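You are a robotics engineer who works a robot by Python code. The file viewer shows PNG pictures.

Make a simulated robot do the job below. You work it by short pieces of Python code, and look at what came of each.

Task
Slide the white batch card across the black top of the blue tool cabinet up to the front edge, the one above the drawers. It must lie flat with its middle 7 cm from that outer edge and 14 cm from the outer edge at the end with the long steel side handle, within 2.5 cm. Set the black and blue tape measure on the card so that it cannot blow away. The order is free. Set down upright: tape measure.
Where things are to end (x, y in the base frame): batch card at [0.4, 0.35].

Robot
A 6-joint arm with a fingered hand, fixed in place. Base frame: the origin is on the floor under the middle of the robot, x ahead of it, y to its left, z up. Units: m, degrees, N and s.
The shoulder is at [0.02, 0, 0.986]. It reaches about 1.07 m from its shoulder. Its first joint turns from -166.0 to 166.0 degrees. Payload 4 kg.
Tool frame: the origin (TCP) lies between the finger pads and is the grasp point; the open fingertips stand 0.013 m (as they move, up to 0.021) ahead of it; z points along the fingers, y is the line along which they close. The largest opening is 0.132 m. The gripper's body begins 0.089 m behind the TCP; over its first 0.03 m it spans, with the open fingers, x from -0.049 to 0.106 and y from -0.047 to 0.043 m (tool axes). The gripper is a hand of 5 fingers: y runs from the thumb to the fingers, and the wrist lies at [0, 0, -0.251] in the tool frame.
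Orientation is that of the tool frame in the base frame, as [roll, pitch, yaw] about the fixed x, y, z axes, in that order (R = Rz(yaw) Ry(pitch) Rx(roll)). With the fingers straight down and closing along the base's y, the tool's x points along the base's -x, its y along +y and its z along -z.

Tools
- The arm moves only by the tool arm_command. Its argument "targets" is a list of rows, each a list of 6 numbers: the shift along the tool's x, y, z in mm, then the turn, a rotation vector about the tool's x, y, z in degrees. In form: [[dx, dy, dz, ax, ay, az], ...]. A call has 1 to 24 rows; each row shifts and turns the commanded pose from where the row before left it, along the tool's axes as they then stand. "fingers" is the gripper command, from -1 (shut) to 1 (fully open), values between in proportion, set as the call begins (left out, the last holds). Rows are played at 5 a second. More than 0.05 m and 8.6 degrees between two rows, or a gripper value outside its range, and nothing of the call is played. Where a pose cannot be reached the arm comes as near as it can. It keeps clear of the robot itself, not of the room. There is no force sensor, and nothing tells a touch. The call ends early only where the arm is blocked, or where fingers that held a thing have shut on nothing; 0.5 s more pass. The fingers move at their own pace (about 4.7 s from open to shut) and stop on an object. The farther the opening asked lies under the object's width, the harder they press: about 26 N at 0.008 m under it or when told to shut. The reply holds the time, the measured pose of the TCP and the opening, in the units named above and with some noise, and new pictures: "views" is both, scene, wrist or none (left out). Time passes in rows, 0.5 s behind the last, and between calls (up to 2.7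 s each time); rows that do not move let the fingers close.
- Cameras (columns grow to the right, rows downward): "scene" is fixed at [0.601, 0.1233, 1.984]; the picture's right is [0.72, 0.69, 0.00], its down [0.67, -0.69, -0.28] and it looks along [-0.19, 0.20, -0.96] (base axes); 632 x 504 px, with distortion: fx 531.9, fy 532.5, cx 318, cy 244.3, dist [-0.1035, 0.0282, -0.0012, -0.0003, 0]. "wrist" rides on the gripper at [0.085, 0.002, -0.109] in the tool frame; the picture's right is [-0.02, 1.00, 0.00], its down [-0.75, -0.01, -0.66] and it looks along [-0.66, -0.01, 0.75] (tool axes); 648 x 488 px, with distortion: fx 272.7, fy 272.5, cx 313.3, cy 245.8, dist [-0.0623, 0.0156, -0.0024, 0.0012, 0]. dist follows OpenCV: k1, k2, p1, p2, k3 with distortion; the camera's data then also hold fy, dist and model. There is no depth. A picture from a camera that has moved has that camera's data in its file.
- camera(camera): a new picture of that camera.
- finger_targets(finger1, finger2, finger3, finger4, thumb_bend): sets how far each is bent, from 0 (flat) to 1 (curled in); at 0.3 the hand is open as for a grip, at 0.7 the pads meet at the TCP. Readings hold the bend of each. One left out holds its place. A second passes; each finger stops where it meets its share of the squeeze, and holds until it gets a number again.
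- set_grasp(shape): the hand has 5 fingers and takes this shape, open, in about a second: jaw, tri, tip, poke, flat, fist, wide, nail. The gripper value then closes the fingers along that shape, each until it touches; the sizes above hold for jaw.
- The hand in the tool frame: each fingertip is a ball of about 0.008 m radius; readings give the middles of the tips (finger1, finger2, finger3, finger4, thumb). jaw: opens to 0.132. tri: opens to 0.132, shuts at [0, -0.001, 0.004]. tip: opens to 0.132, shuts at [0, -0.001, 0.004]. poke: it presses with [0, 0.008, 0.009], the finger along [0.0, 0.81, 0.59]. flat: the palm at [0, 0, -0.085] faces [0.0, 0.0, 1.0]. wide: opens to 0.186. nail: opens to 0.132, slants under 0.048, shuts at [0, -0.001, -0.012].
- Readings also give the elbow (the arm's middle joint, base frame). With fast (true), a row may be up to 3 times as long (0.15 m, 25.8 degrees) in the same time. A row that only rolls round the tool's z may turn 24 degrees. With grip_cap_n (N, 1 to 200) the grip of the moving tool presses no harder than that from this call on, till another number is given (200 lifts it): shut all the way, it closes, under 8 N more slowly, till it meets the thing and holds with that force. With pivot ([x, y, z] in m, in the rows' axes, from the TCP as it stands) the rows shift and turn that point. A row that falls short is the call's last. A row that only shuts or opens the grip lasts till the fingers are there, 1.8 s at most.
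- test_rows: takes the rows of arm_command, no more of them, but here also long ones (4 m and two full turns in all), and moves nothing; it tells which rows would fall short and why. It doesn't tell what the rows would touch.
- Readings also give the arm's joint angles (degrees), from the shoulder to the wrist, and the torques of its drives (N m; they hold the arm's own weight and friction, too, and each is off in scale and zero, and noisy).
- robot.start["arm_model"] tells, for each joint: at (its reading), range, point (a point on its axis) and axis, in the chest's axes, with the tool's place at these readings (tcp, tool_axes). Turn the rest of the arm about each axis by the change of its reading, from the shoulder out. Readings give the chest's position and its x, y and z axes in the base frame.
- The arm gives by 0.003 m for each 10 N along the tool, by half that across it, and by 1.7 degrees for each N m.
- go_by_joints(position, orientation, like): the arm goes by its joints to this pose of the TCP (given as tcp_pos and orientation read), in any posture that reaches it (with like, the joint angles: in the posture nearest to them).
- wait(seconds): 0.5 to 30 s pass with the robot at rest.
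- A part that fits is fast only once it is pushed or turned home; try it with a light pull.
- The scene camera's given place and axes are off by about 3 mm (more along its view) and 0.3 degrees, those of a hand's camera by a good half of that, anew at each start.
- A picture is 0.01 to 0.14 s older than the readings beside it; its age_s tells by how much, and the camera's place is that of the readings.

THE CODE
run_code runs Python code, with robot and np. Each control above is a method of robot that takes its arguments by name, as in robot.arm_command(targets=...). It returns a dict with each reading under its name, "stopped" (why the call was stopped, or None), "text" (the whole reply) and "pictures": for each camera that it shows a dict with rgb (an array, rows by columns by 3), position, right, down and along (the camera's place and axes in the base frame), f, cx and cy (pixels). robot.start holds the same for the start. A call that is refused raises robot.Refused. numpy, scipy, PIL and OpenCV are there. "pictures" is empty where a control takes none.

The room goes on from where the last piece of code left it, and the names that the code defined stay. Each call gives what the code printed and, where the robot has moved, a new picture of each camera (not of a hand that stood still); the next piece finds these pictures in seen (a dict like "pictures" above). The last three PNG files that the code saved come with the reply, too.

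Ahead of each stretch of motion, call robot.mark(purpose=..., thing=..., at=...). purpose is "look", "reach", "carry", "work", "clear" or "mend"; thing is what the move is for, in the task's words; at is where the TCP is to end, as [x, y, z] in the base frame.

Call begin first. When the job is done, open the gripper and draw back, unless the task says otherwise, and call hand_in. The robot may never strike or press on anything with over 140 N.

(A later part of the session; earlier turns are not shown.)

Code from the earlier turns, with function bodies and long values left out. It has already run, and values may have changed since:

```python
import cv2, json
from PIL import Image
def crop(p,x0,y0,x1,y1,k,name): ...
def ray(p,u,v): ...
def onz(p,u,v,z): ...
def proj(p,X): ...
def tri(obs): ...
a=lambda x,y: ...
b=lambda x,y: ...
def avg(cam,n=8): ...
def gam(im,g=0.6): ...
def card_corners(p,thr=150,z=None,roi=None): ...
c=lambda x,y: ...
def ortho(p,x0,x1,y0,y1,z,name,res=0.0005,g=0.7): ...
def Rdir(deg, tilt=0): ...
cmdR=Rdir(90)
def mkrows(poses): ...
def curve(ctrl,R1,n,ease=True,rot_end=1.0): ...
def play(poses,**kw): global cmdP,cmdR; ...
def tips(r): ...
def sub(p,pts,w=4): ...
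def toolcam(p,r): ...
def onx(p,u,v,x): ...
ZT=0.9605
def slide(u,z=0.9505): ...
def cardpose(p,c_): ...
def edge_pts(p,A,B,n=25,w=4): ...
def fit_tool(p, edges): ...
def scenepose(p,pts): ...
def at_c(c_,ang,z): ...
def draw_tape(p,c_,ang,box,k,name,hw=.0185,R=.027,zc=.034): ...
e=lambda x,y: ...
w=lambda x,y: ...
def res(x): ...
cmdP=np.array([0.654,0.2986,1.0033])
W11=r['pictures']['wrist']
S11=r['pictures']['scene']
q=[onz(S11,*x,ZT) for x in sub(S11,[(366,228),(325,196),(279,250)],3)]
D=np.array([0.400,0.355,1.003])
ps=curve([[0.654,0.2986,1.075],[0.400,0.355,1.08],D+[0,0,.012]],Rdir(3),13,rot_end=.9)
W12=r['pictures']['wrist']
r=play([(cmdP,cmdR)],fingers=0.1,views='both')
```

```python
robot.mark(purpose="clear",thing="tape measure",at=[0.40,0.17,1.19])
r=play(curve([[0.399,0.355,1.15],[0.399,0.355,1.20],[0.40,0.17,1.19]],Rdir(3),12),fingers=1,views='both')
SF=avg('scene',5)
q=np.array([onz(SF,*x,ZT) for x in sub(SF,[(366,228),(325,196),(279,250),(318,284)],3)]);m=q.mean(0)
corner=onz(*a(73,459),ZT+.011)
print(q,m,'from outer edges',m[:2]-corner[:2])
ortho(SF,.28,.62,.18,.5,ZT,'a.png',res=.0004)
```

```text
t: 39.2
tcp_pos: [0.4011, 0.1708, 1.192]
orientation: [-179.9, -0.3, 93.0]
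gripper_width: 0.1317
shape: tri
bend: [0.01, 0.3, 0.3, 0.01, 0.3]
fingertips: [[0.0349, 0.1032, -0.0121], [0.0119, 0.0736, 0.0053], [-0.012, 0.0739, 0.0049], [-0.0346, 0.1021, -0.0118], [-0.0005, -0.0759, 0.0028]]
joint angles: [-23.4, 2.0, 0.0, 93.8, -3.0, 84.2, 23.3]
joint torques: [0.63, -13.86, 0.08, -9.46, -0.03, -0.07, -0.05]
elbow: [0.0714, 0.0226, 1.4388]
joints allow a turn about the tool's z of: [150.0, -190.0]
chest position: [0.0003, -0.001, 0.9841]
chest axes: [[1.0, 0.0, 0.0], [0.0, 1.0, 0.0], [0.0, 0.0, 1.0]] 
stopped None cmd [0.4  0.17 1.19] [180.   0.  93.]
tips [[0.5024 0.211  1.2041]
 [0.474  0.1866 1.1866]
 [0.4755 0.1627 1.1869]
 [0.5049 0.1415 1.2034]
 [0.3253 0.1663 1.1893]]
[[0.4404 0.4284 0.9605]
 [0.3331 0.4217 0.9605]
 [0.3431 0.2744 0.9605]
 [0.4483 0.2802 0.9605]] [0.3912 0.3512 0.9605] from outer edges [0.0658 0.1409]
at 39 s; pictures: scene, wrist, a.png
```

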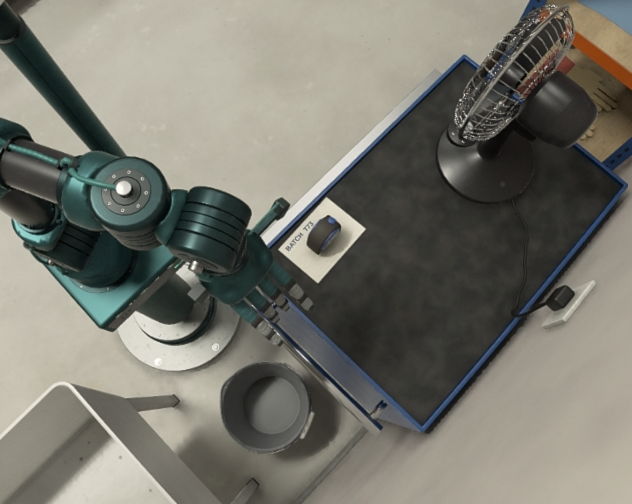

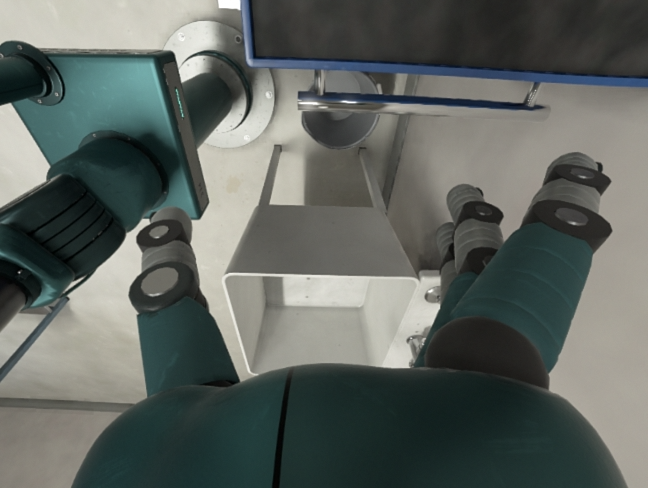

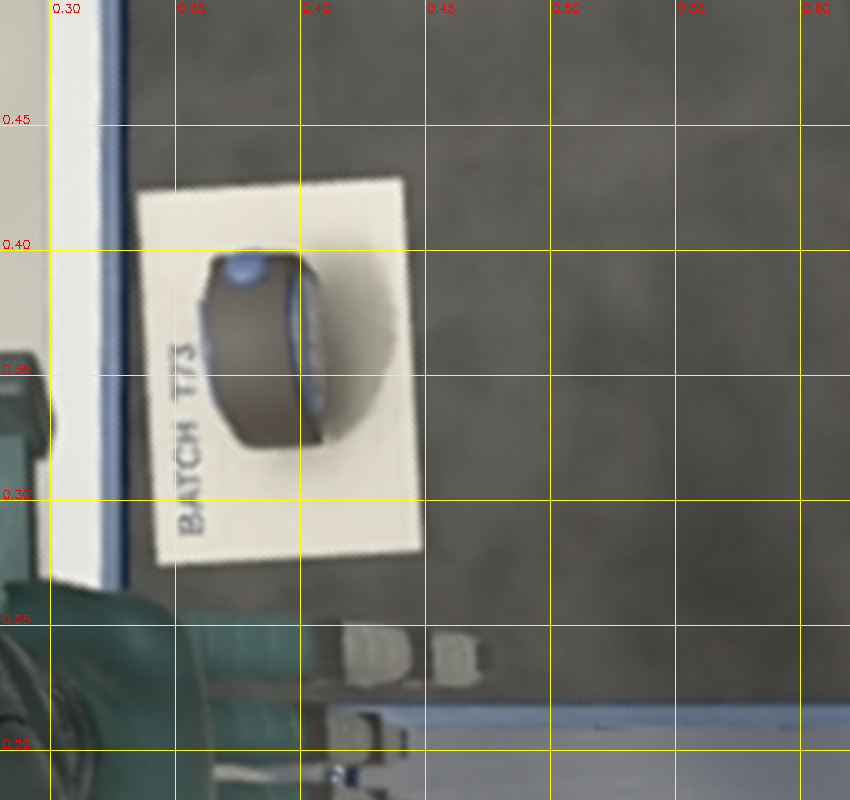

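Request:
hand_in()

```text
Handed in.
```

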